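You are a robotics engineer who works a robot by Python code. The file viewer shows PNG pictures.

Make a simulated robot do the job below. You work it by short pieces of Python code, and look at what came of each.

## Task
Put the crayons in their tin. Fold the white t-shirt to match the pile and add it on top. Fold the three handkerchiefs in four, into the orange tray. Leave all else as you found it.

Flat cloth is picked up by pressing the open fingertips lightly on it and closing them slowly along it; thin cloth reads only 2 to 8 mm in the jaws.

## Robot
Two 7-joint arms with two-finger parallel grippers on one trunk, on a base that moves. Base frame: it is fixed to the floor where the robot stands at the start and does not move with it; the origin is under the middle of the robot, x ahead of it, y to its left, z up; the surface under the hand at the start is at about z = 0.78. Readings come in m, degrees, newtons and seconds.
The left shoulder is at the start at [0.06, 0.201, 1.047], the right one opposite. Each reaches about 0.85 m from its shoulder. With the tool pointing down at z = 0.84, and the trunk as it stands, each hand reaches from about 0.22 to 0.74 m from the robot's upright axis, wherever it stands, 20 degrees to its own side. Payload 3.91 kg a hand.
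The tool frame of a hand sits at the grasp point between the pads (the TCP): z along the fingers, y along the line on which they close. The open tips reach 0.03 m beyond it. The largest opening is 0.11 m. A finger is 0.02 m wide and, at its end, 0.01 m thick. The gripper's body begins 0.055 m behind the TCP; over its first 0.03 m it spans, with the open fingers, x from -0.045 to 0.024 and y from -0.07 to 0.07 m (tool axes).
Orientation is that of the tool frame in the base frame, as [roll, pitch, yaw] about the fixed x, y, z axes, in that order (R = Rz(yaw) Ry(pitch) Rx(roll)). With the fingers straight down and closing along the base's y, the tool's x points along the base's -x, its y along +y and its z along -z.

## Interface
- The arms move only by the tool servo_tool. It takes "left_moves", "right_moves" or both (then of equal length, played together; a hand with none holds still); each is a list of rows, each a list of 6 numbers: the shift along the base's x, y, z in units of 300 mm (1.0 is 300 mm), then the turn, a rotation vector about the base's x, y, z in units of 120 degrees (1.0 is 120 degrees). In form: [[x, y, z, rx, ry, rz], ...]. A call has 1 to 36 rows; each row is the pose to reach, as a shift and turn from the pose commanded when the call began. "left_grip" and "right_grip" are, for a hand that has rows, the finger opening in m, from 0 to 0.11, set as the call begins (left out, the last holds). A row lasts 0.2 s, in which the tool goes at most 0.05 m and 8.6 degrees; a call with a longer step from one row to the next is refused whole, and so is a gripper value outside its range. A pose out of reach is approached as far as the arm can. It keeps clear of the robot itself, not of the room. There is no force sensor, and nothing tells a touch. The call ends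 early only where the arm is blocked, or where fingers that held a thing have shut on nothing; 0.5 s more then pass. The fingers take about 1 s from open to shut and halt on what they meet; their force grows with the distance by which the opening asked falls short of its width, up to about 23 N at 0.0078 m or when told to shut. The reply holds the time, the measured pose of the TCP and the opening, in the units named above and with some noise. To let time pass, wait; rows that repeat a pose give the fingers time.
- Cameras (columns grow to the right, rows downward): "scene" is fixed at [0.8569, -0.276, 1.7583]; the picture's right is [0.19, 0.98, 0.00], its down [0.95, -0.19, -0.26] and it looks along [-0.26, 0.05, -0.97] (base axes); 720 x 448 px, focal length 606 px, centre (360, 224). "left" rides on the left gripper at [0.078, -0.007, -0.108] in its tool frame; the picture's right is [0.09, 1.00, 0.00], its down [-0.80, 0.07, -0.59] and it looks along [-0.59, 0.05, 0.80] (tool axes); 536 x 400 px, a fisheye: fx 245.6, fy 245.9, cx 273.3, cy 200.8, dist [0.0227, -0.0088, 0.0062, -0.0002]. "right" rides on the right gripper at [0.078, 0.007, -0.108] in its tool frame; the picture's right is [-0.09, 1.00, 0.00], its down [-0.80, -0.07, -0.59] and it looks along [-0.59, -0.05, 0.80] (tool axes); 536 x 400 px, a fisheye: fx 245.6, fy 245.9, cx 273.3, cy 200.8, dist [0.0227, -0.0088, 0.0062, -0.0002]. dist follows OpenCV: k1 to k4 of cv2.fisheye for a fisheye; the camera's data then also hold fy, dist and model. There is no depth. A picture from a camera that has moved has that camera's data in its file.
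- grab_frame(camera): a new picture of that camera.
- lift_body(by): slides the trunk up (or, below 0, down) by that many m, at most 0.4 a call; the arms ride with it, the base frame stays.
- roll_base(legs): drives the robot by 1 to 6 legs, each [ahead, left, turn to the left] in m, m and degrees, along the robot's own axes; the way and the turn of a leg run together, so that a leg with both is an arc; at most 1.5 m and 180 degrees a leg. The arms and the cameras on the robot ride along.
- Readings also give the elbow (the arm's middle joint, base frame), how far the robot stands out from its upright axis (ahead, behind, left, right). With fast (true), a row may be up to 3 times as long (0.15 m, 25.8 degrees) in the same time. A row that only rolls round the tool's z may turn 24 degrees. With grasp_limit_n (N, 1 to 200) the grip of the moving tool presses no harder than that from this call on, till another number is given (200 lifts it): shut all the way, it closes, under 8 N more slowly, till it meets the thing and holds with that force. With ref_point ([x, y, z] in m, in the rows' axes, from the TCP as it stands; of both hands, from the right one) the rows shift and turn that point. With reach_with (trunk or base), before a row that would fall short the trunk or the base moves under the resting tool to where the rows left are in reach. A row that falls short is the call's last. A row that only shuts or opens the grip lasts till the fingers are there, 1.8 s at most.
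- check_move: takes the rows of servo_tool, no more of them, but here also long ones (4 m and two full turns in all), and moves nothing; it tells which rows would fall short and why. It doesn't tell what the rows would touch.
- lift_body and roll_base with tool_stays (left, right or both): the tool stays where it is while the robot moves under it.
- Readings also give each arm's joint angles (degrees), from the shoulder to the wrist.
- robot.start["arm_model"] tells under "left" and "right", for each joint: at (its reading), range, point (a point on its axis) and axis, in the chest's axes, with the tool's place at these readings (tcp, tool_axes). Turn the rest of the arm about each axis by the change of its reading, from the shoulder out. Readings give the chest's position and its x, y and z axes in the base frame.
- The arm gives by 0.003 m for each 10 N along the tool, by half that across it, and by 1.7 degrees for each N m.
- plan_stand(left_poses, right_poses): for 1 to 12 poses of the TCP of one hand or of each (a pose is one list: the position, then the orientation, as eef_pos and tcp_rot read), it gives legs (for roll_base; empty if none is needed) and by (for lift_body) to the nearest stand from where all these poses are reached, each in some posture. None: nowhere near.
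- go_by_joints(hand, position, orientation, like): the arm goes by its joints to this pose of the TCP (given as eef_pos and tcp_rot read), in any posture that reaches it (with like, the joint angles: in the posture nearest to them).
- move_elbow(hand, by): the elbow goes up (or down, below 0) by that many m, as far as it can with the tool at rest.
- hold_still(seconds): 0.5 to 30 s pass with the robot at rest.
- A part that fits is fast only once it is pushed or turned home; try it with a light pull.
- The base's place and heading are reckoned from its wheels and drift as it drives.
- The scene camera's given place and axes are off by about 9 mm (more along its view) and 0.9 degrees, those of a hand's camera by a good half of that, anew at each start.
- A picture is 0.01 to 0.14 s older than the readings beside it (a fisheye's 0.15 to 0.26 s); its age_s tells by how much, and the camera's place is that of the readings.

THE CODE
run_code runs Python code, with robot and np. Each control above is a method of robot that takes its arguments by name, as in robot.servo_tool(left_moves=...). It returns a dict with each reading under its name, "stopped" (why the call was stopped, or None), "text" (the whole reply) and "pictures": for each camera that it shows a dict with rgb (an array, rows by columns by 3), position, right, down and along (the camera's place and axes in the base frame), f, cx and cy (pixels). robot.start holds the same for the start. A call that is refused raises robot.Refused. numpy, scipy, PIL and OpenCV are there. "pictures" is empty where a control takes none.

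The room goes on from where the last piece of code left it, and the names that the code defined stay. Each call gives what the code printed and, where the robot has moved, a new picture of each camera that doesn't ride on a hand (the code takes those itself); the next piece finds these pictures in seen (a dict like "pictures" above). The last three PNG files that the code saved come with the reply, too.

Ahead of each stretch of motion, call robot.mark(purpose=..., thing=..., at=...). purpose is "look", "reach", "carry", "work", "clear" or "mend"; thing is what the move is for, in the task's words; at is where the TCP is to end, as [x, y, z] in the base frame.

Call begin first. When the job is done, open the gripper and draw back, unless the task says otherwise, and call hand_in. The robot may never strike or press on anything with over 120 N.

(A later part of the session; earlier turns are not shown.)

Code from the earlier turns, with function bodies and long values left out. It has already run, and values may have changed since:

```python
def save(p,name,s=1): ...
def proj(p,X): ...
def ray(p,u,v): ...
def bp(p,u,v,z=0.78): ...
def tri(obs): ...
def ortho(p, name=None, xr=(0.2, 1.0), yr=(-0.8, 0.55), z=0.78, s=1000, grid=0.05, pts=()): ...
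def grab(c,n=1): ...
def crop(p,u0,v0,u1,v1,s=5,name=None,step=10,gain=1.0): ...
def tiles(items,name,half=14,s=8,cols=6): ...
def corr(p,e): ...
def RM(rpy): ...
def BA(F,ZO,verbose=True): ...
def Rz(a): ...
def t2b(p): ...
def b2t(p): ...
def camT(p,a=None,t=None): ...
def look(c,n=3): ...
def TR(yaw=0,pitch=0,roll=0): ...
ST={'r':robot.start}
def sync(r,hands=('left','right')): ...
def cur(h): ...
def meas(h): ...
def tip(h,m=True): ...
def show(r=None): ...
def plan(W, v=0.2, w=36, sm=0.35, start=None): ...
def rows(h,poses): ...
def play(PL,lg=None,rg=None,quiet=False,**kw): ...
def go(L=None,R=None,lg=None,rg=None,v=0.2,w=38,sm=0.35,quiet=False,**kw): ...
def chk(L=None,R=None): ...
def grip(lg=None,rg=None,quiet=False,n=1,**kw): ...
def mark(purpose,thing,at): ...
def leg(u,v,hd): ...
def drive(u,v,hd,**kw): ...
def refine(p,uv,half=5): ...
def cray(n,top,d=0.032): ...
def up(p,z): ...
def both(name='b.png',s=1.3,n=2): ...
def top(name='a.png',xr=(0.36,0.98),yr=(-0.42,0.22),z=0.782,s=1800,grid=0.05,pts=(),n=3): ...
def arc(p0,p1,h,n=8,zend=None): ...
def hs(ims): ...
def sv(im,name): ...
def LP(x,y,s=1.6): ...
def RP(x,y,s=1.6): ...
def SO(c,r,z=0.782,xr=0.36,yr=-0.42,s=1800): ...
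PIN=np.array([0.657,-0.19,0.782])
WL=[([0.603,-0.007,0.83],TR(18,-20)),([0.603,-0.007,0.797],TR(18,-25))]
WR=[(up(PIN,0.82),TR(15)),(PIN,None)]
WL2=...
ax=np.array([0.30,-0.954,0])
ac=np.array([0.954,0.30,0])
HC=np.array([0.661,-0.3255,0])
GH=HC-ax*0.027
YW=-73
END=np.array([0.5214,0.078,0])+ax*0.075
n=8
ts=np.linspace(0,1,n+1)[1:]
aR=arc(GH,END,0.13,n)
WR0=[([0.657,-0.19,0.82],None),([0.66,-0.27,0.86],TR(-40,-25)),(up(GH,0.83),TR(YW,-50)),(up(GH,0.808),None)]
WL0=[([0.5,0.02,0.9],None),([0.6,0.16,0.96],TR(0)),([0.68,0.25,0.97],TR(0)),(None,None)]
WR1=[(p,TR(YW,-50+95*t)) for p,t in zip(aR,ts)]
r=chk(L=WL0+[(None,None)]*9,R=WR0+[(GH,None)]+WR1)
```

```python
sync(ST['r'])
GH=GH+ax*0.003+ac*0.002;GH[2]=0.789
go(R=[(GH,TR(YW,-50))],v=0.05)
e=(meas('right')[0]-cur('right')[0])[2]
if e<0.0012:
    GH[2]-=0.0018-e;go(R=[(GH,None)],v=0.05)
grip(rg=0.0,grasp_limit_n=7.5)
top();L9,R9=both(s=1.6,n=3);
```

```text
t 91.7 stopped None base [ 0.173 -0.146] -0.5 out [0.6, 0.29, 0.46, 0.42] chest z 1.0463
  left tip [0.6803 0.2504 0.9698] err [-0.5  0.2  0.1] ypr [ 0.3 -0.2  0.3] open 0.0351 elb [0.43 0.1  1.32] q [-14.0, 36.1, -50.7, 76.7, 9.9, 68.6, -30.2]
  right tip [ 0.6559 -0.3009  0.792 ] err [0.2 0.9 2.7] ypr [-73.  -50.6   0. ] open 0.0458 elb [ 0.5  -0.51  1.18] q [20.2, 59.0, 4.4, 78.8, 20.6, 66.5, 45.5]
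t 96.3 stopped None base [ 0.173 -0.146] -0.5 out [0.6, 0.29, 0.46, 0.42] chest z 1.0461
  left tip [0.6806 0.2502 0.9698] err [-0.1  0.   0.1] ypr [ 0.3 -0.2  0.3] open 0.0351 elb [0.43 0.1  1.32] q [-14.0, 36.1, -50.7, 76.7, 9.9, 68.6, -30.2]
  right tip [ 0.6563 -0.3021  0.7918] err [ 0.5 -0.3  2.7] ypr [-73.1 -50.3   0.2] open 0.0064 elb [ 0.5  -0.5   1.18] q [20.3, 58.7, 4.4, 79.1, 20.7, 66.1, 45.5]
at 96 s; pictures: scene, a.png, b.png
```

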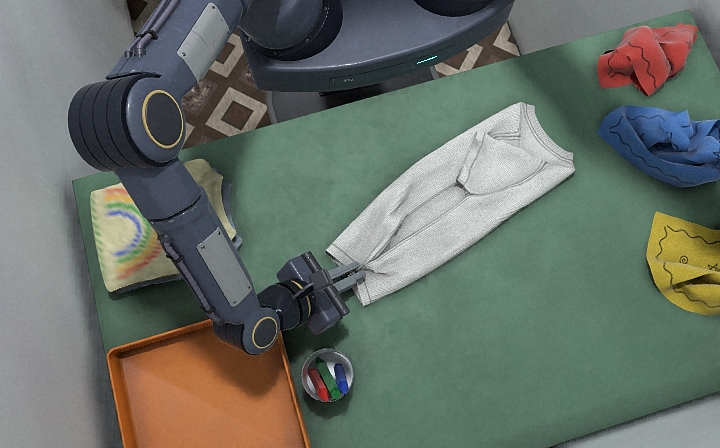

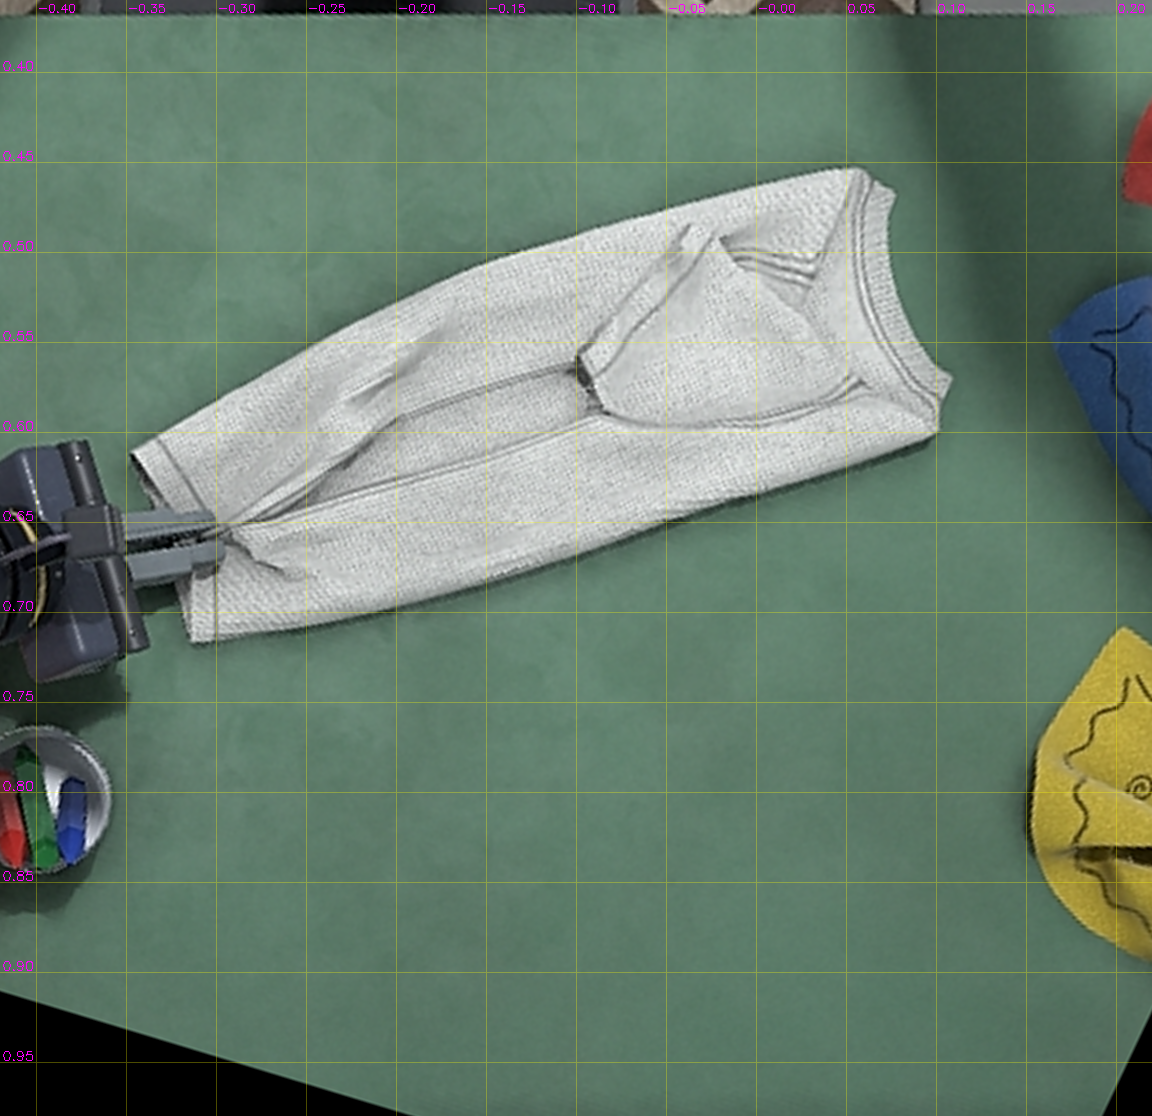

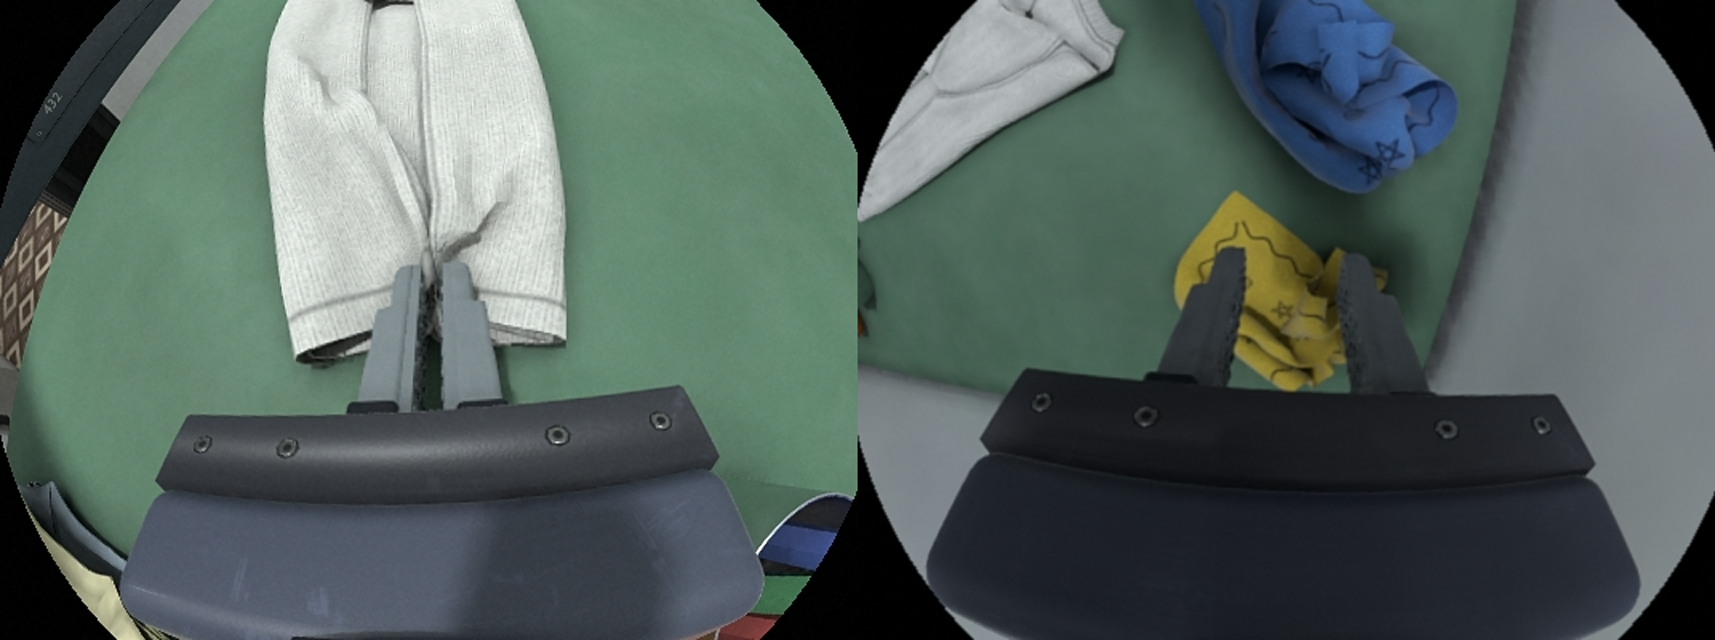

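```python
n=10;ts=np.linspace(0,1,n+1)[1:]
aR=arc(GH,END,0.135,n)
WR1=[(p,TR(YW,-50+95*t)) for p,t in zip(aR,ts)]
mark('work','white t-shirt',END)
go(R=WR1[:6],rg=0,v=0.13,grasp_limit_n=20)
top();L9,R9=both(s=1.6,n=3);
```

```text
t 100.0 stopped None base [ 0.173 -0.146] -0.5 out [0.56, 0.29, 0.46, 0.3] chest z 1.0465
  left tip [0.6807 0.2512 0.9694] err [-0.   1.  -0.3] ypr [ 0.3 -0.2  0.3] open 0.0351 elb [0.43 0.1  1.32] q [-14.0, 36.1, -50.7, 76.7, 9.9, 68.6, -30.2]
  right tip [ 0.5843 -0.1045  0.9479] err [ 0.2 -0.3 -0.9] ypr [-73.3   6.9   0.1] open 0.0049 elb [ 0.38 -0.27  1.34] q [-51.1, 43.3, -13.6, 91.1, -13.9, 62.8, 120.3]
at 100 s; pictures: scene, a.png, b.png
```

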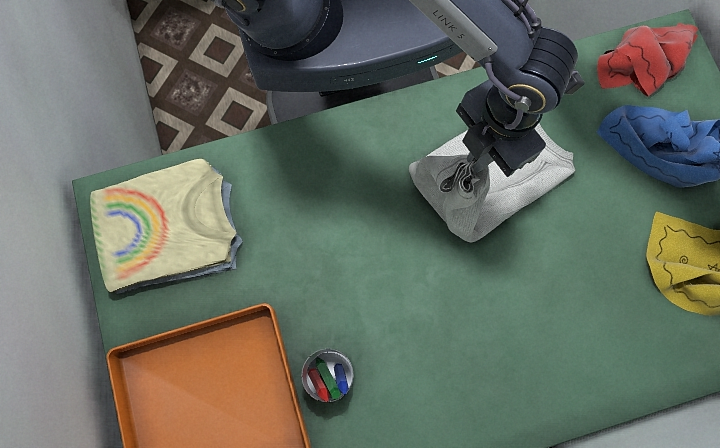

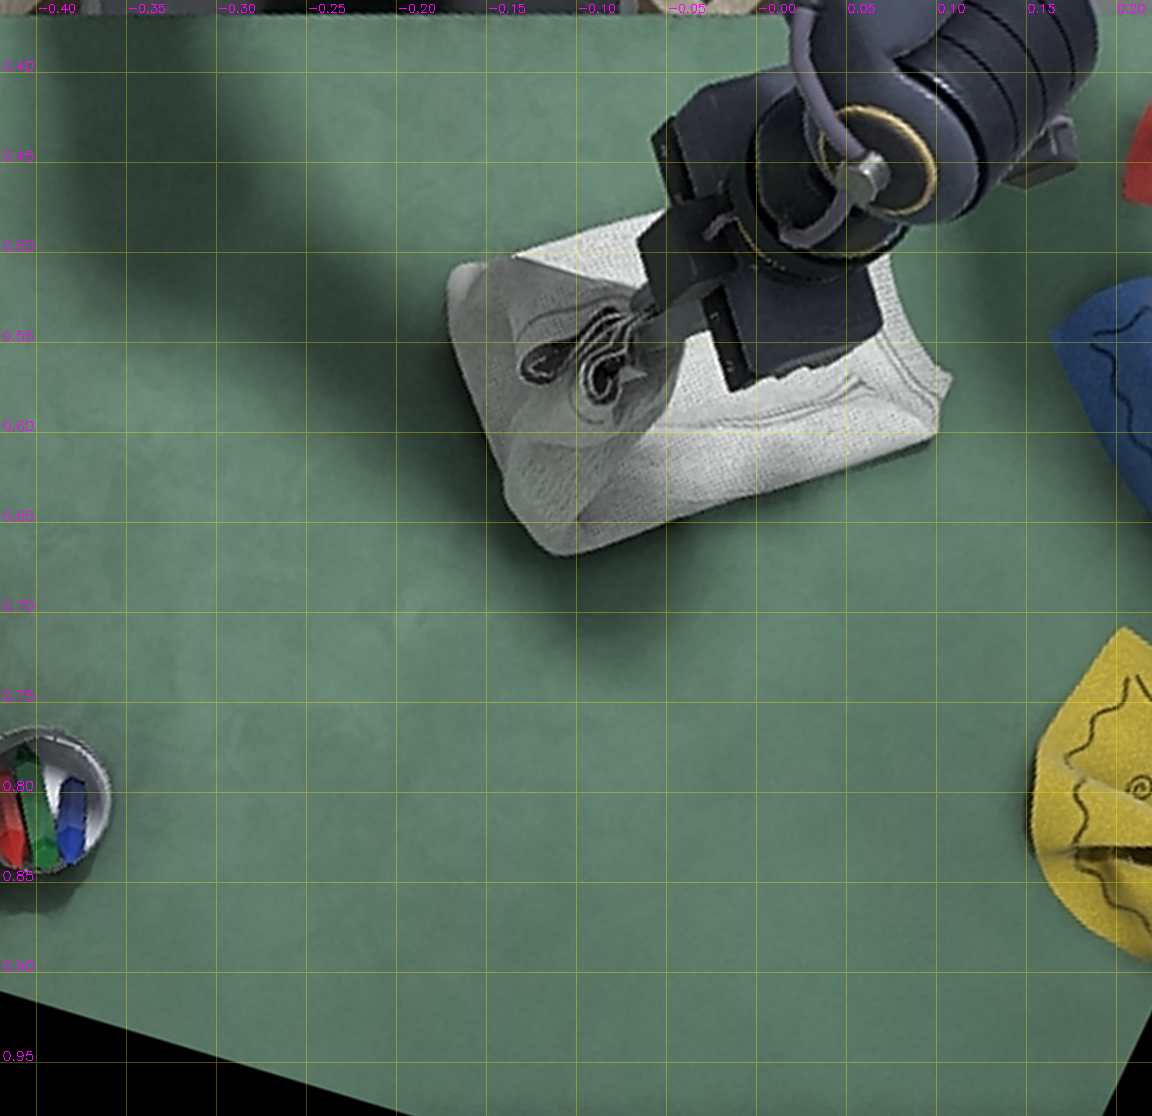

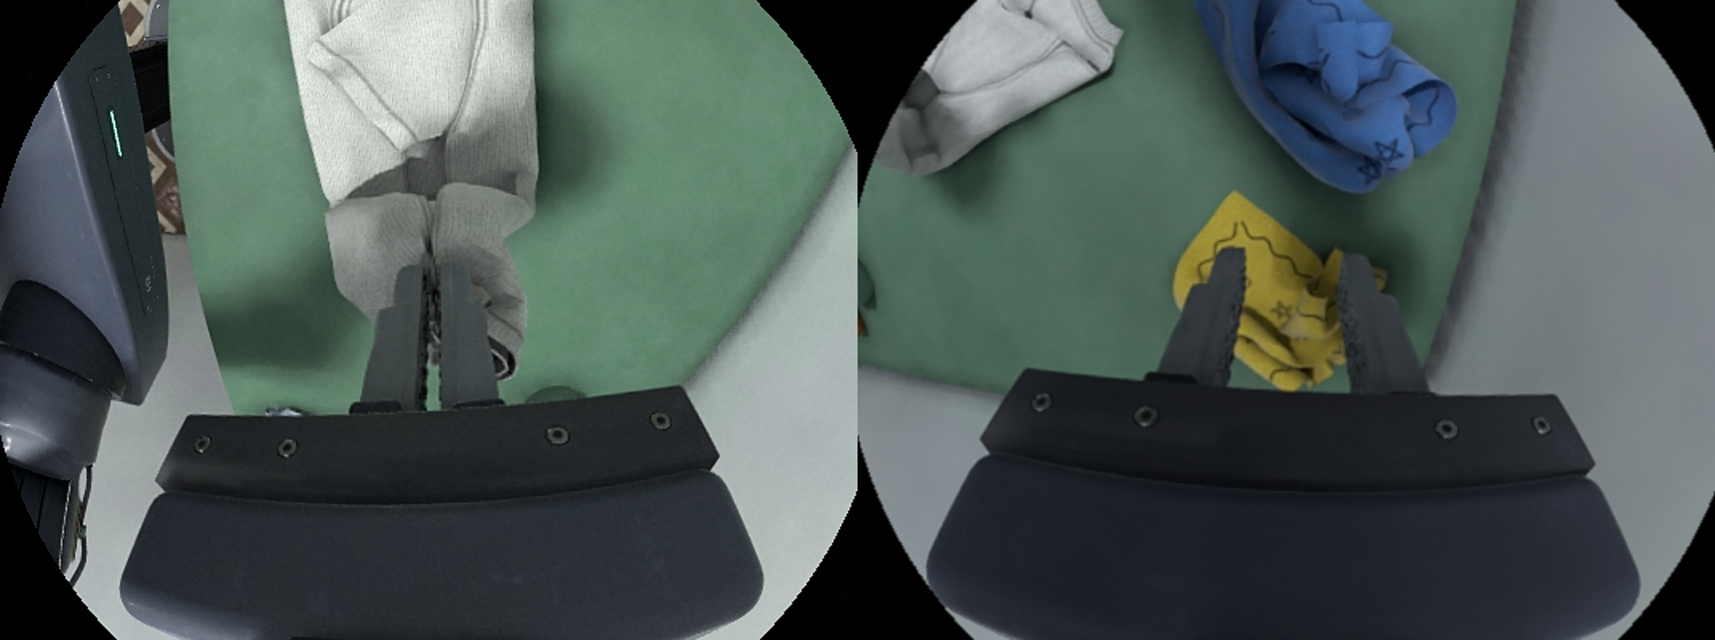

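```python
E1=np.array([0.5214,0.078,0])+ax*0.07;E1[2]=0.845
go(R=[(WR1[6][0],TR(YW,20)),(WR1[7][0],TR(YW,35)),([0.55,-0.012,0.872],TR(YW,44)),(E1,TR(YW,48))],v=0.11)
top();L9,R9=both(s=1.6,n=3);
```

```text
t 102.4 stopped None base [ 0.173 -0.146] -0.5 out [0.56, 0.29, 0.46, 0.29] chest z 1.0465
  left tip [0.6807 0.2512 0.9694] err [-0.   1.  -0.3] ypr [ 0.3 -0.2  0.3] open 0.0351 elb [0.43 0.1  1.32] q [-14.2, 36.1, -50.7, 76.7, 9.9, 68.6, -30.1]
  right tip [0.5424 0.0111 0.8441] err [-0.1 -0.2 -0.9] ypr [-73.   47.9   0.2] open 0.0049 elb [ 0.35 -0.05  1.16] q [-70.6, 89.0, -18.7, 51.5, -21.4, 94.3, 139.5]
at 102 s; pictures: scene, a.png, b.png
```

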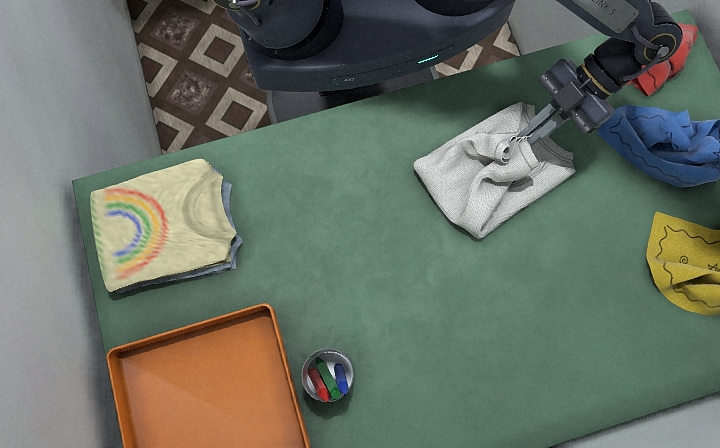

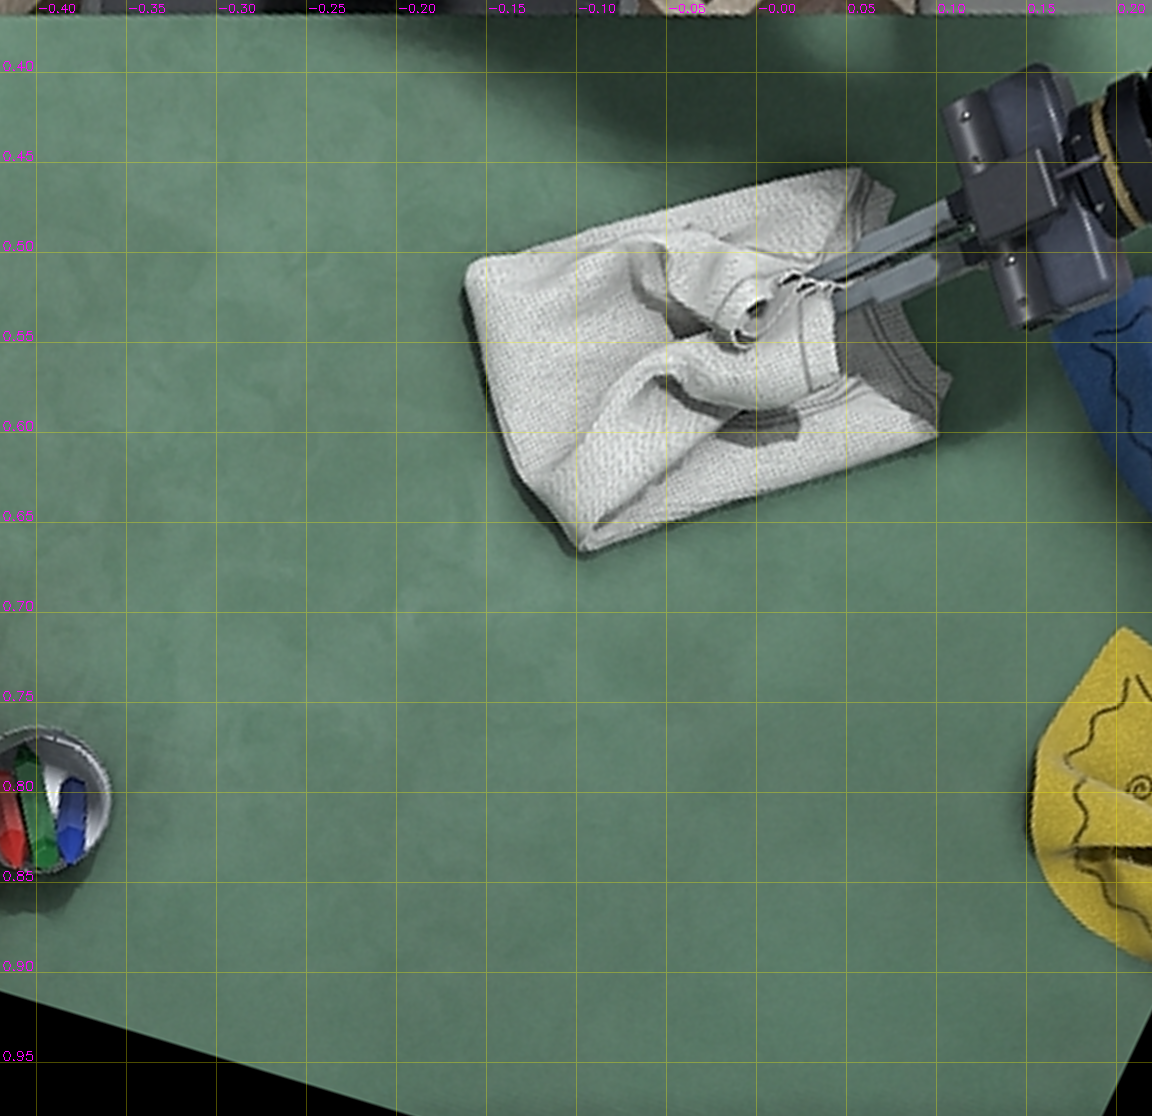

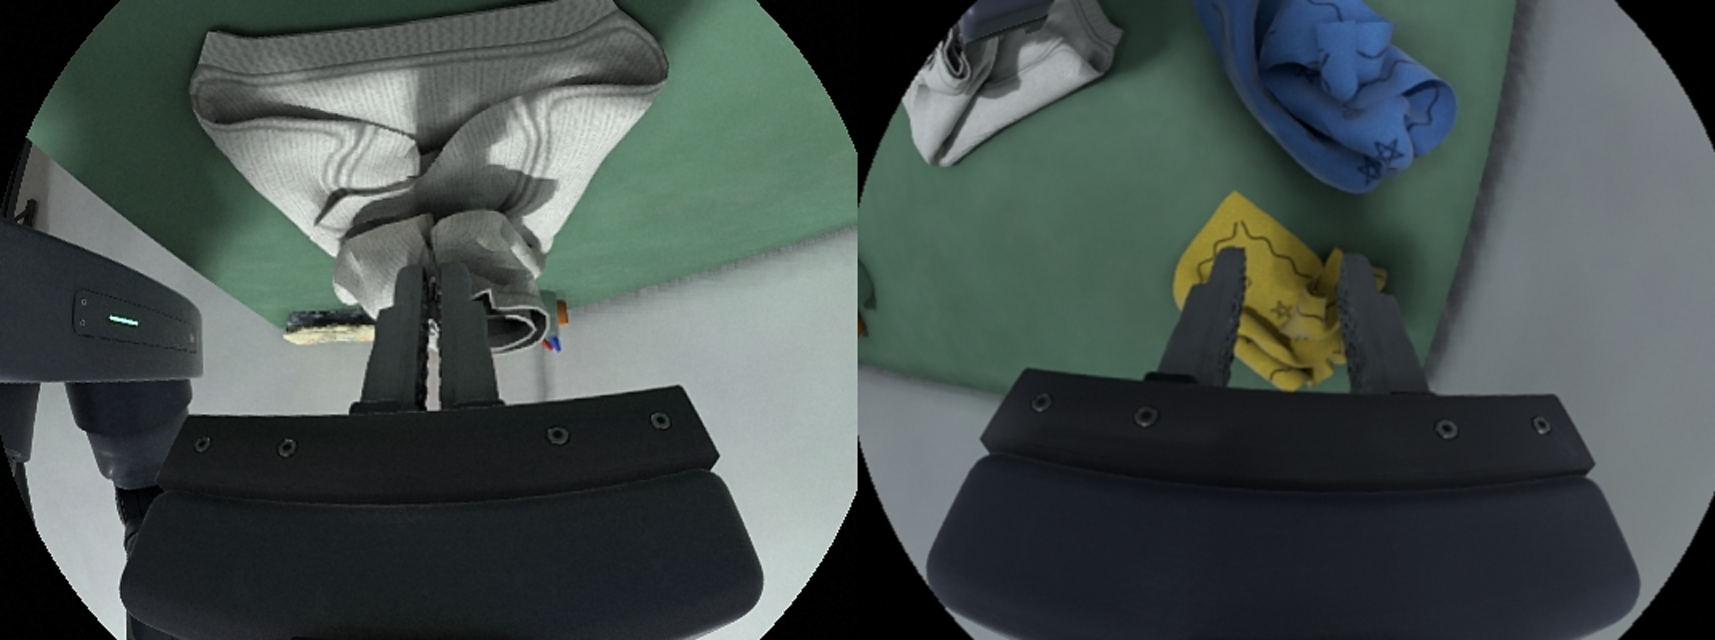

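```python
E2=E1-ax*0.04+ac*0.002;E2[2]=0.826
go(R=[(E2,None)],v=0.08,quiet=True)
mark('clear','white t-shirt',E2-ax*0.04+[0,0,0.06])
go(R=[(E2-ax*0.004,None),(E2-ax*0.02+[0,0,0.004],None),(E2-ax*0.04+[0,0,0.06],TR(YW,25))],rg=0.04,v=[0.01,0.04,0.12],grasp_limit_n=200)
top();L9,R9=both(s=1.6,n=3);
```

```text
t 106.6 stopped None base [ 0.173 -0.146] -0.5 out [0.56, 0.29, 0.46, 0.29] chest z 1.0459
  left tip [0.6807 0.2514 0.9693] err [-0.1  1.2 -0.4] ypr [ 0.3 -0.2  0.3] open 0.0351 elb [0.43 0.1  1.32] q [-14.1, 36.1, -50.7, 76.6, 9.8, 68.7, -30.1]
  right tip [0.52   0.0881 0.8855] err [-0.4  0.1 -0.6] ypr [-73.1  25.2   0.1] open 0.04 elb [ 0.36 -0.08  1.21] q [-68.1, 79.8, -9.7, 49.0, -15.9, 88.4, 140.1]
at 107 s; pictures: scene, a.png, b.png
```

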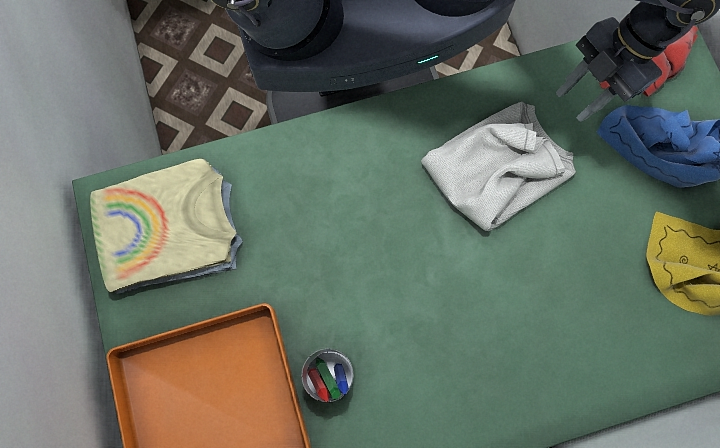

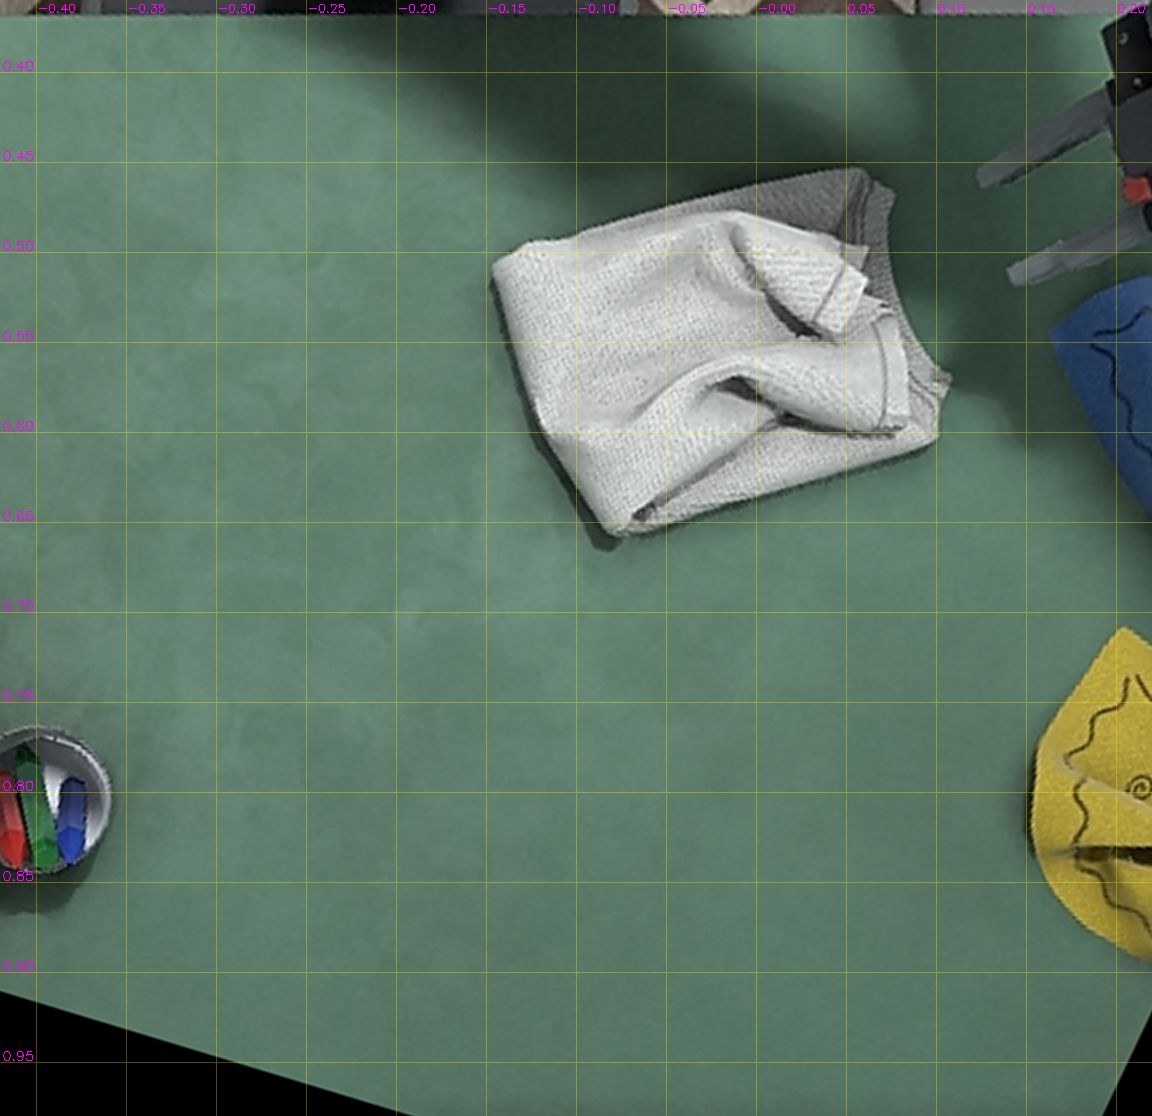

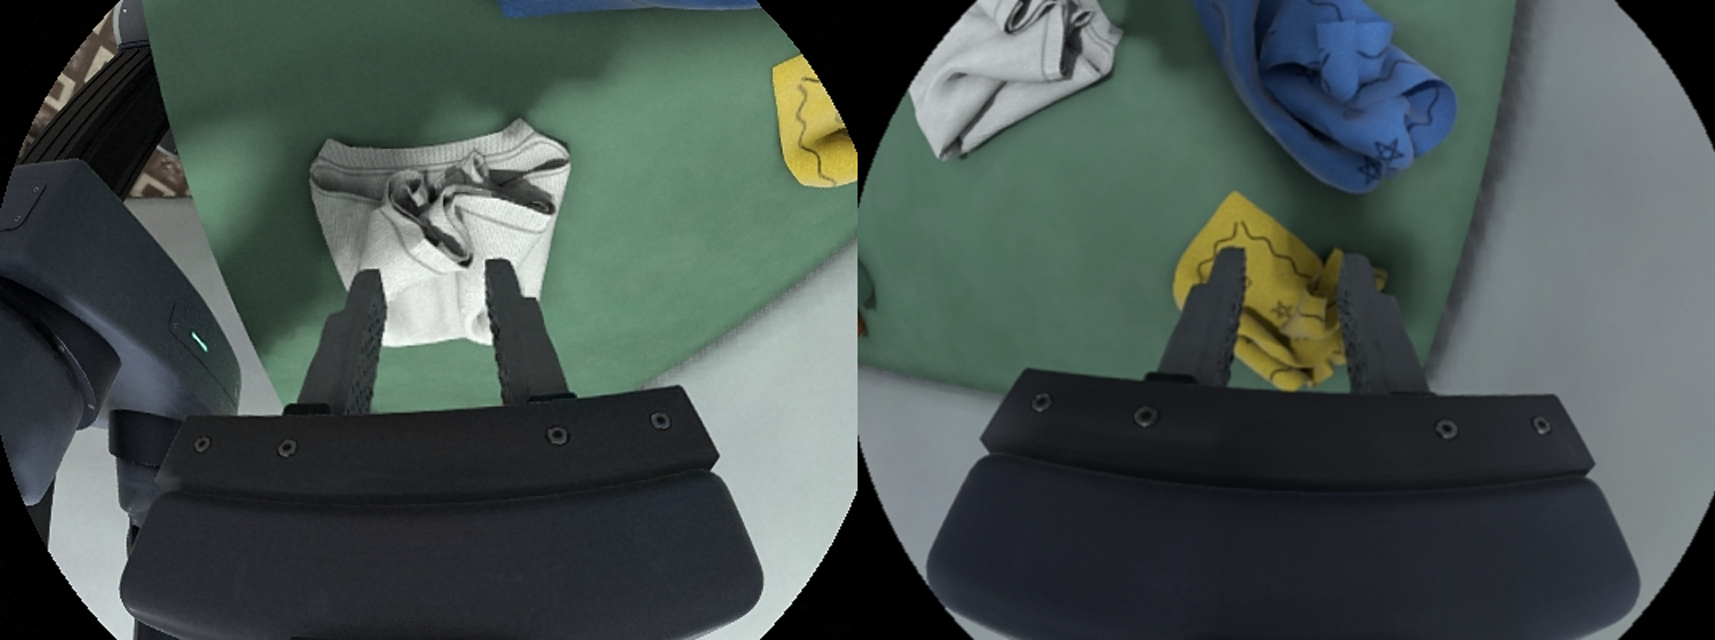

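```python
L9,R9,S9=look('left',8),look('right',8),look('scene',8)
sv(crop(R9,180,60,370,225,7),'a.png');sv(crop(S9,410,90,590,240,7),'b.png');sv(crop(L9,25,0,175,110,7),'c.png')
```

```text
at 107 s; pictures: a.png, b.png, c.png
```

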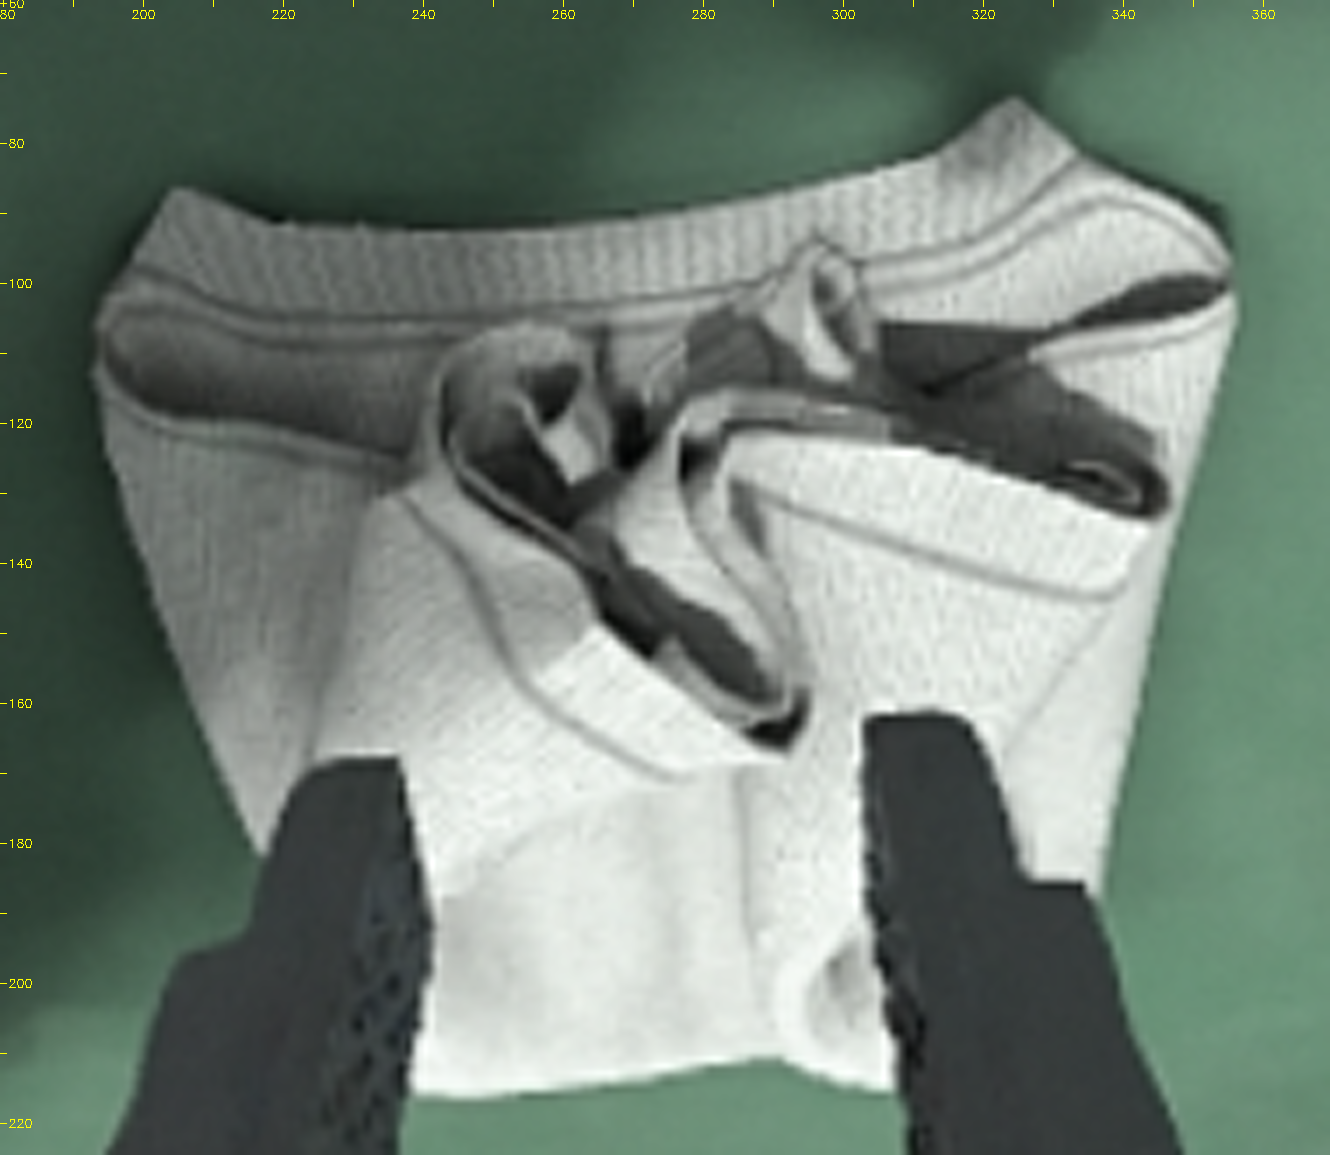

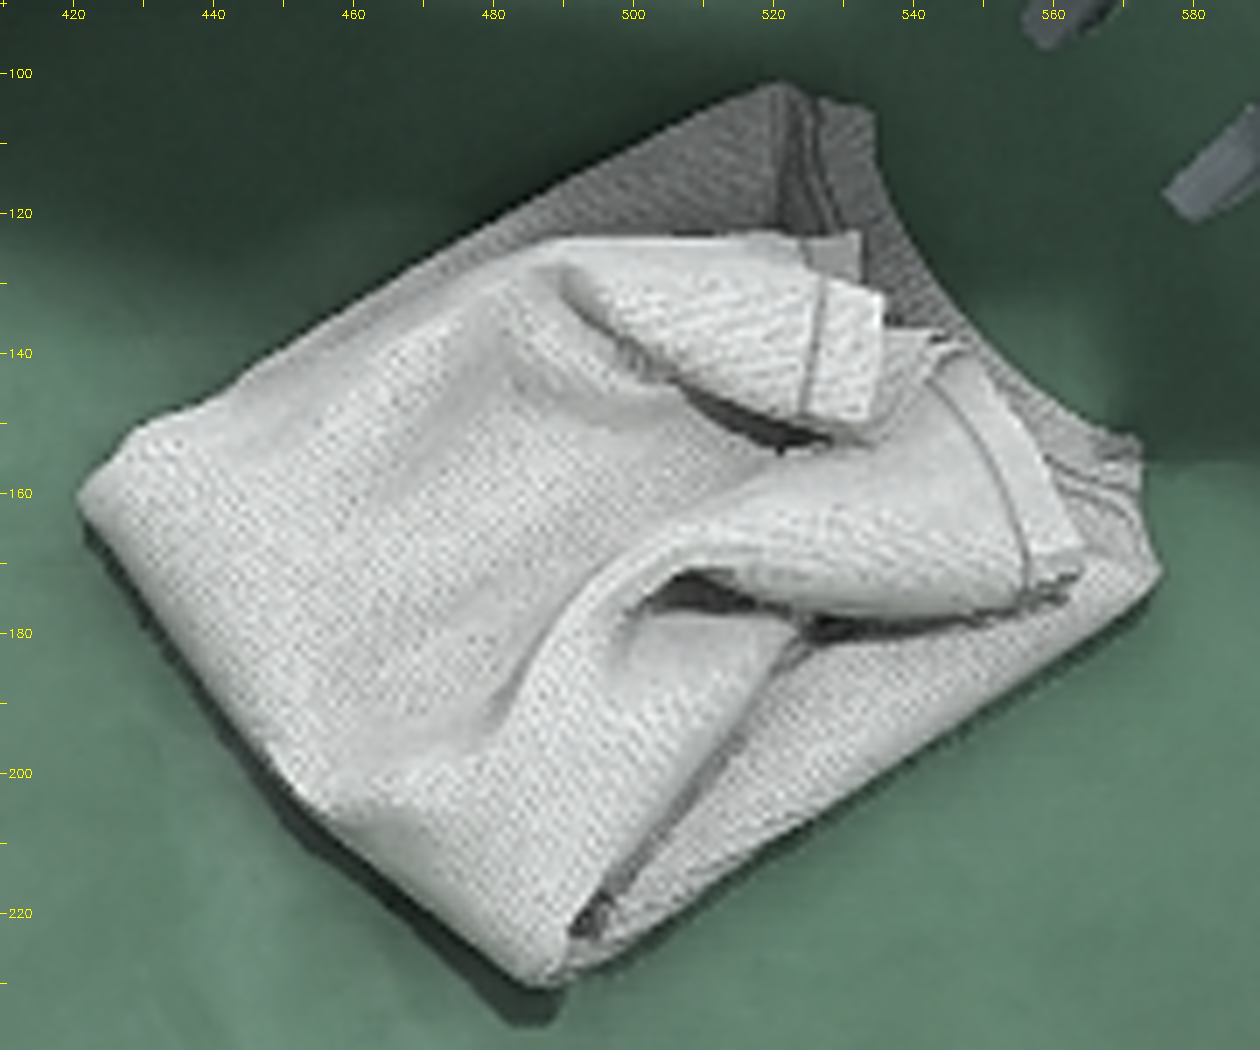

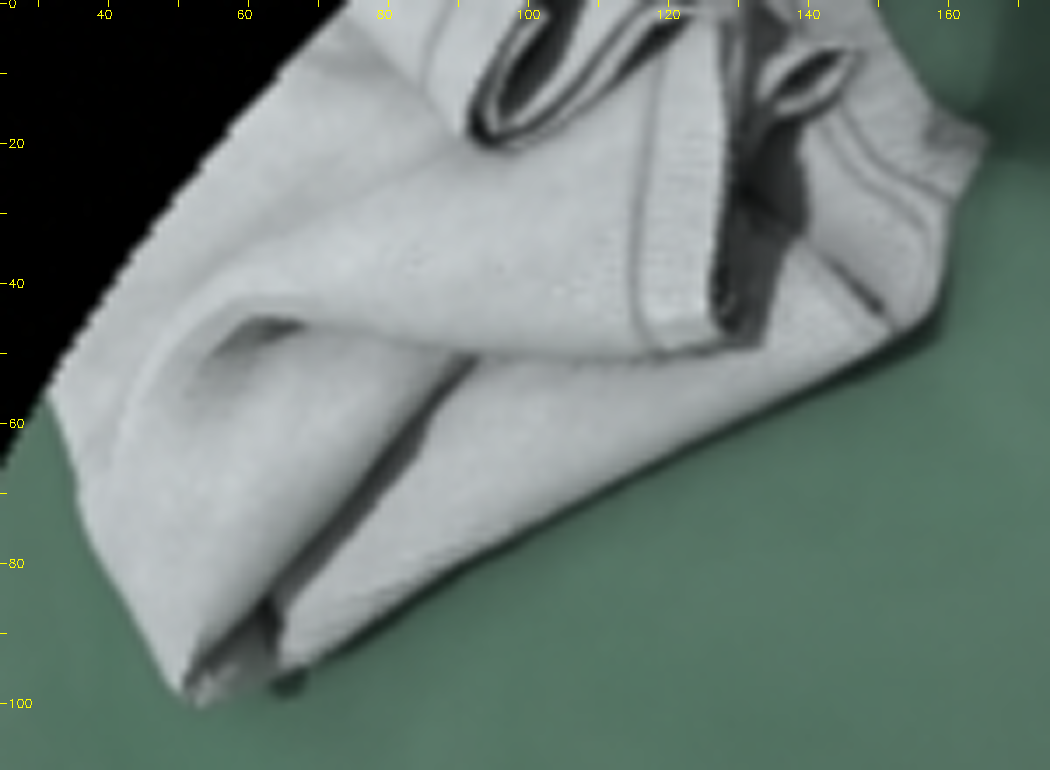

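```python
NC=np.array([0.5165,0.0925,0])
def loc(X): d=X-NC;return np.round([d@ax,d@ac,X[2]],4)
for k,o in {'nearcorner':[(R9,292,166.5),(S9,533,152),(L9,94,20.5)],'nearkink':[(R9,263,148),(S9,535.5,132)],'nearbase':[(R9,241,120),(S9,532,123)],'valley':[(R9,284,122),(S9,547,141),(L9,126,1)],'farcorner':[(R9,345,133),(S9,564,168),(L9,127,46)],'flapc':[(R9,296,93),(L9,147,8)],'pleat':[(S9,507,169),(L9,62,42)],'foldfar':[(S9,488,230),(L9,52,100)],'foldkink':[(S9,455,205),(L9,31,56),(R9,289,211)]}.items():
    X,e=tri(o);print(k,np.round(X,4),loc(X),np.round(e,4))
print(loc(bp(S9,421,160,0.79)),loc(bp(S9,521,101,0.79)),loc(bp(S9,575,171,0.79)),loc(bp(S9,488,126,0.81)),loc(bp(S9,526,180,0.80)))
```

```text
nearcorner [0.5601 0.0265 0.825 ] [0.0761 0.0217 0.825 ] [0.0036 0.0009 0.003 ]
nearkink [0.5265 0.0438 0.8228] [ 0.0495 -0.0051  0.8228] [0.0018 0.0018]
nearbase [0.5027 0.0541 0.7996] [ 0.0325 -0.0246  0.7996] [0.0008 0.0008]
valley [0.5422 0.0643 0.805 ] [0.0346 0.0161 0.805 ] [0.0016 0.0013 0.0008]
farcorner [0.6001 0.07   0.8139] [0.0465 0.0731 0.8139] [0.0009 0.001  0.0017]
flapc [0.5513 0.0805 0.7785] [0.0219 0.0296 0.7785] [0.0011 0.0011]
pleat [ 0.5777 -0.0258  0.8279] [0.1312 0.0229 0.8279] [0.0005 0.0005]
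foldfar [ 0.6599 -0.0852  0.8078] [0.2125 0.0835 0.8078] [0.0015 0.0015]
foldkink [ 0.5939 -0.1211  0.8042] [0.227  0.0097 0.8042] [0.0108 0.0129 0.0022]
[ 0.2266 -0.0788  0.79  ] [ 0.0177 -0.0693  0.79  ] [0.0222 0.0846 0.79  ] [ 0.1029 -0.0595  0.81  ] [0.1052 0.0515 0.8   ]
at 107 s; pictures: none, as the robot has not moved
```

```python
sync(ST['r'])
def ST_(s,t,z): p=NC+ax*s+ac*t;p[2]=z;return p
PIN=ST_(0.19,-0.02,0.7885)
WR=[(ST_(0.08,-0.01,0.91),TR(-20,10)),(ST_(0.19,-0.02,0.88),TR(60,5)),(up(PIN,0.84),TR(107,20)),(PIN,None)]
WL=[(None,None),([0.64,0.14,0.93],TR(-5,-10)),([0.588,0.04,0.86],TR(-7,-25)),([0.581,0.034,0.83],None)]
WL2=[([0.578,0.032,0.809],None),([0.562,0.032,0.809],None),([0.545,0.033,0.823],TR(-7,-20)),([0.52,0.035,0.833],TR(-7,-12)),([0.49,0.037,0.826],TR(-7,-3)),([0.465,0.04,0.81],TR(-7,0)),([0.447,0.042,0.80],None),([0.45,0.07,0.87],None)]
r=chk(L=WL+WL2,R=WR+[(None,None)]*8)
if 'every row is in reach' in r['text']:
    mark('mend','white t-shirt',[0.447,0.042,0.80])
    go(L=WL,R=WR,lg=0.012,rg=0.05,v=[0.2,0.2,0.2,0.08],w=41)
    top();L9,R9=both(s=1.6,n=3);
```

```text
34 every row is in reach
t 112.5 stopped None base [ 0.173 -0.146] -0.5 out [0.56, 0.29, 0.3, 0.33] chest z 1.046
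  left tip [0.5809 0.0326 0.8306] err [-0.1 -1.3  0.6] ypr [ -7.3 -25.   -0.2] open 0.0119 elb [ 0.47 -0.02  1.28] q [-32.0, 55.7, -42.7, 94.2, 12.8, 66.2, -13.9]
  right tip [ 0.555  -0.0957  0.7914] err [ 0.5 -0.9  2.9] ypr [106.9  19.9  -0. ] open 0.0499 elb [ 0.52 -0.41  1.2 ] q [0.6, 59.8, 32.7, 106.8, -50.8, 35.7, -41.3]
at 113 s; pictures: scene, a.png, b.png
```

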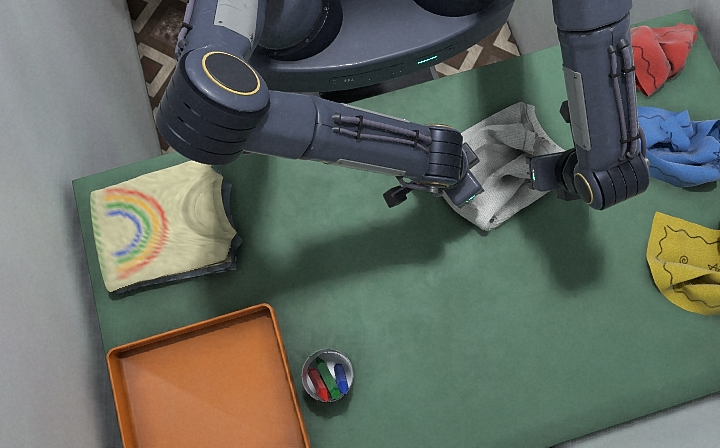

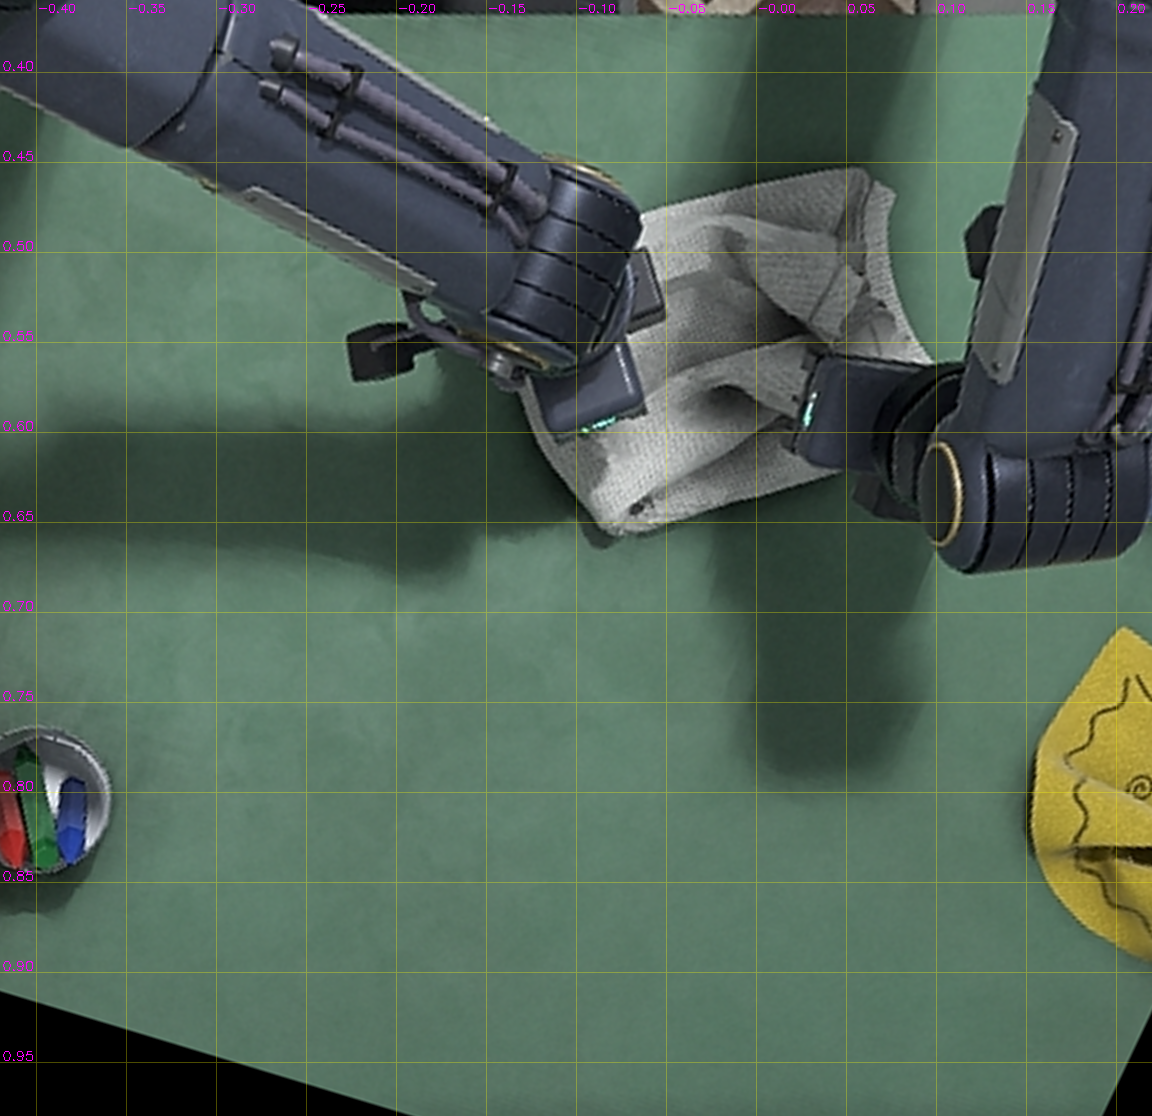

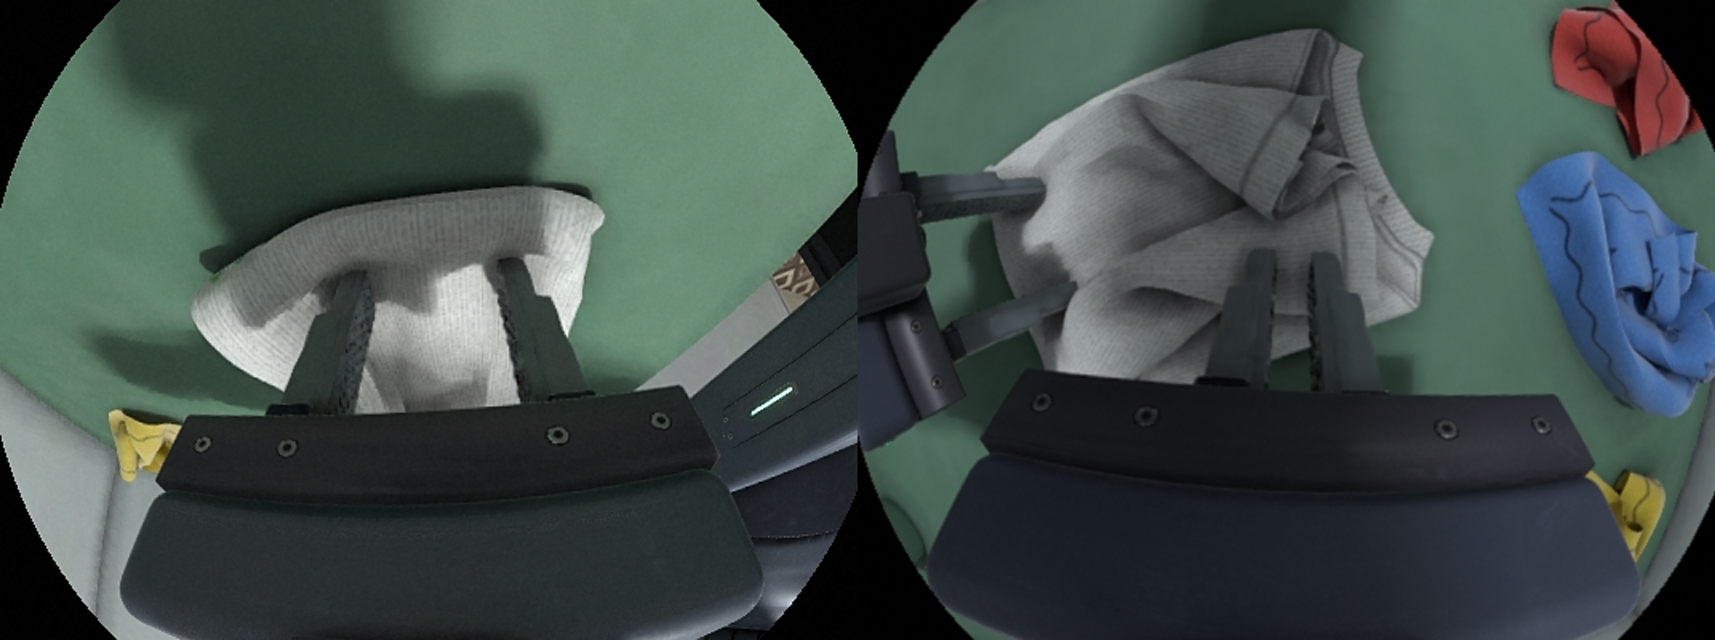

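```python
WL2[0]=([0.577,0.03,0.811],None);WL2[1]=([0.561,0.03,0.811],None)
go(L=WL2,v=[0.06,0.05,0.05,0.05,0.06,0.06,0.06,0.15],sm=0.2)
top();L9,R9=both(s=1.6,n=3);
```

```text
t 117.0 stopped None base [ 0.173 -0.146] -0.5 out [0.46, 0.29, 0.3, 0.33] chest z 1.0463
  left tip [0.4495 0.0688 0.8707] err [-0.5 -1.1  0.7] ypr [-7.3  0.1 -0.3] open 0.0119 elb [0.3  0.05 1.38] q [-62.0, 22.8, -69.1, 140.5, 3.3, 29.0, -14.8]
  right tip [ 0.5551 -0.0956  0.7914] err [ 0.8 -0.8  2.9] ypr [1.069e+02 1.990e+01 1.000e-01] open 0.0499 elb [ 0.52 -0.41  1.2 ] q [0.7, 59.9, 32.7, 106.5, -50.8, 35.9, -41.5]
at 117 s; pictures: scene, a.png, b.png
```

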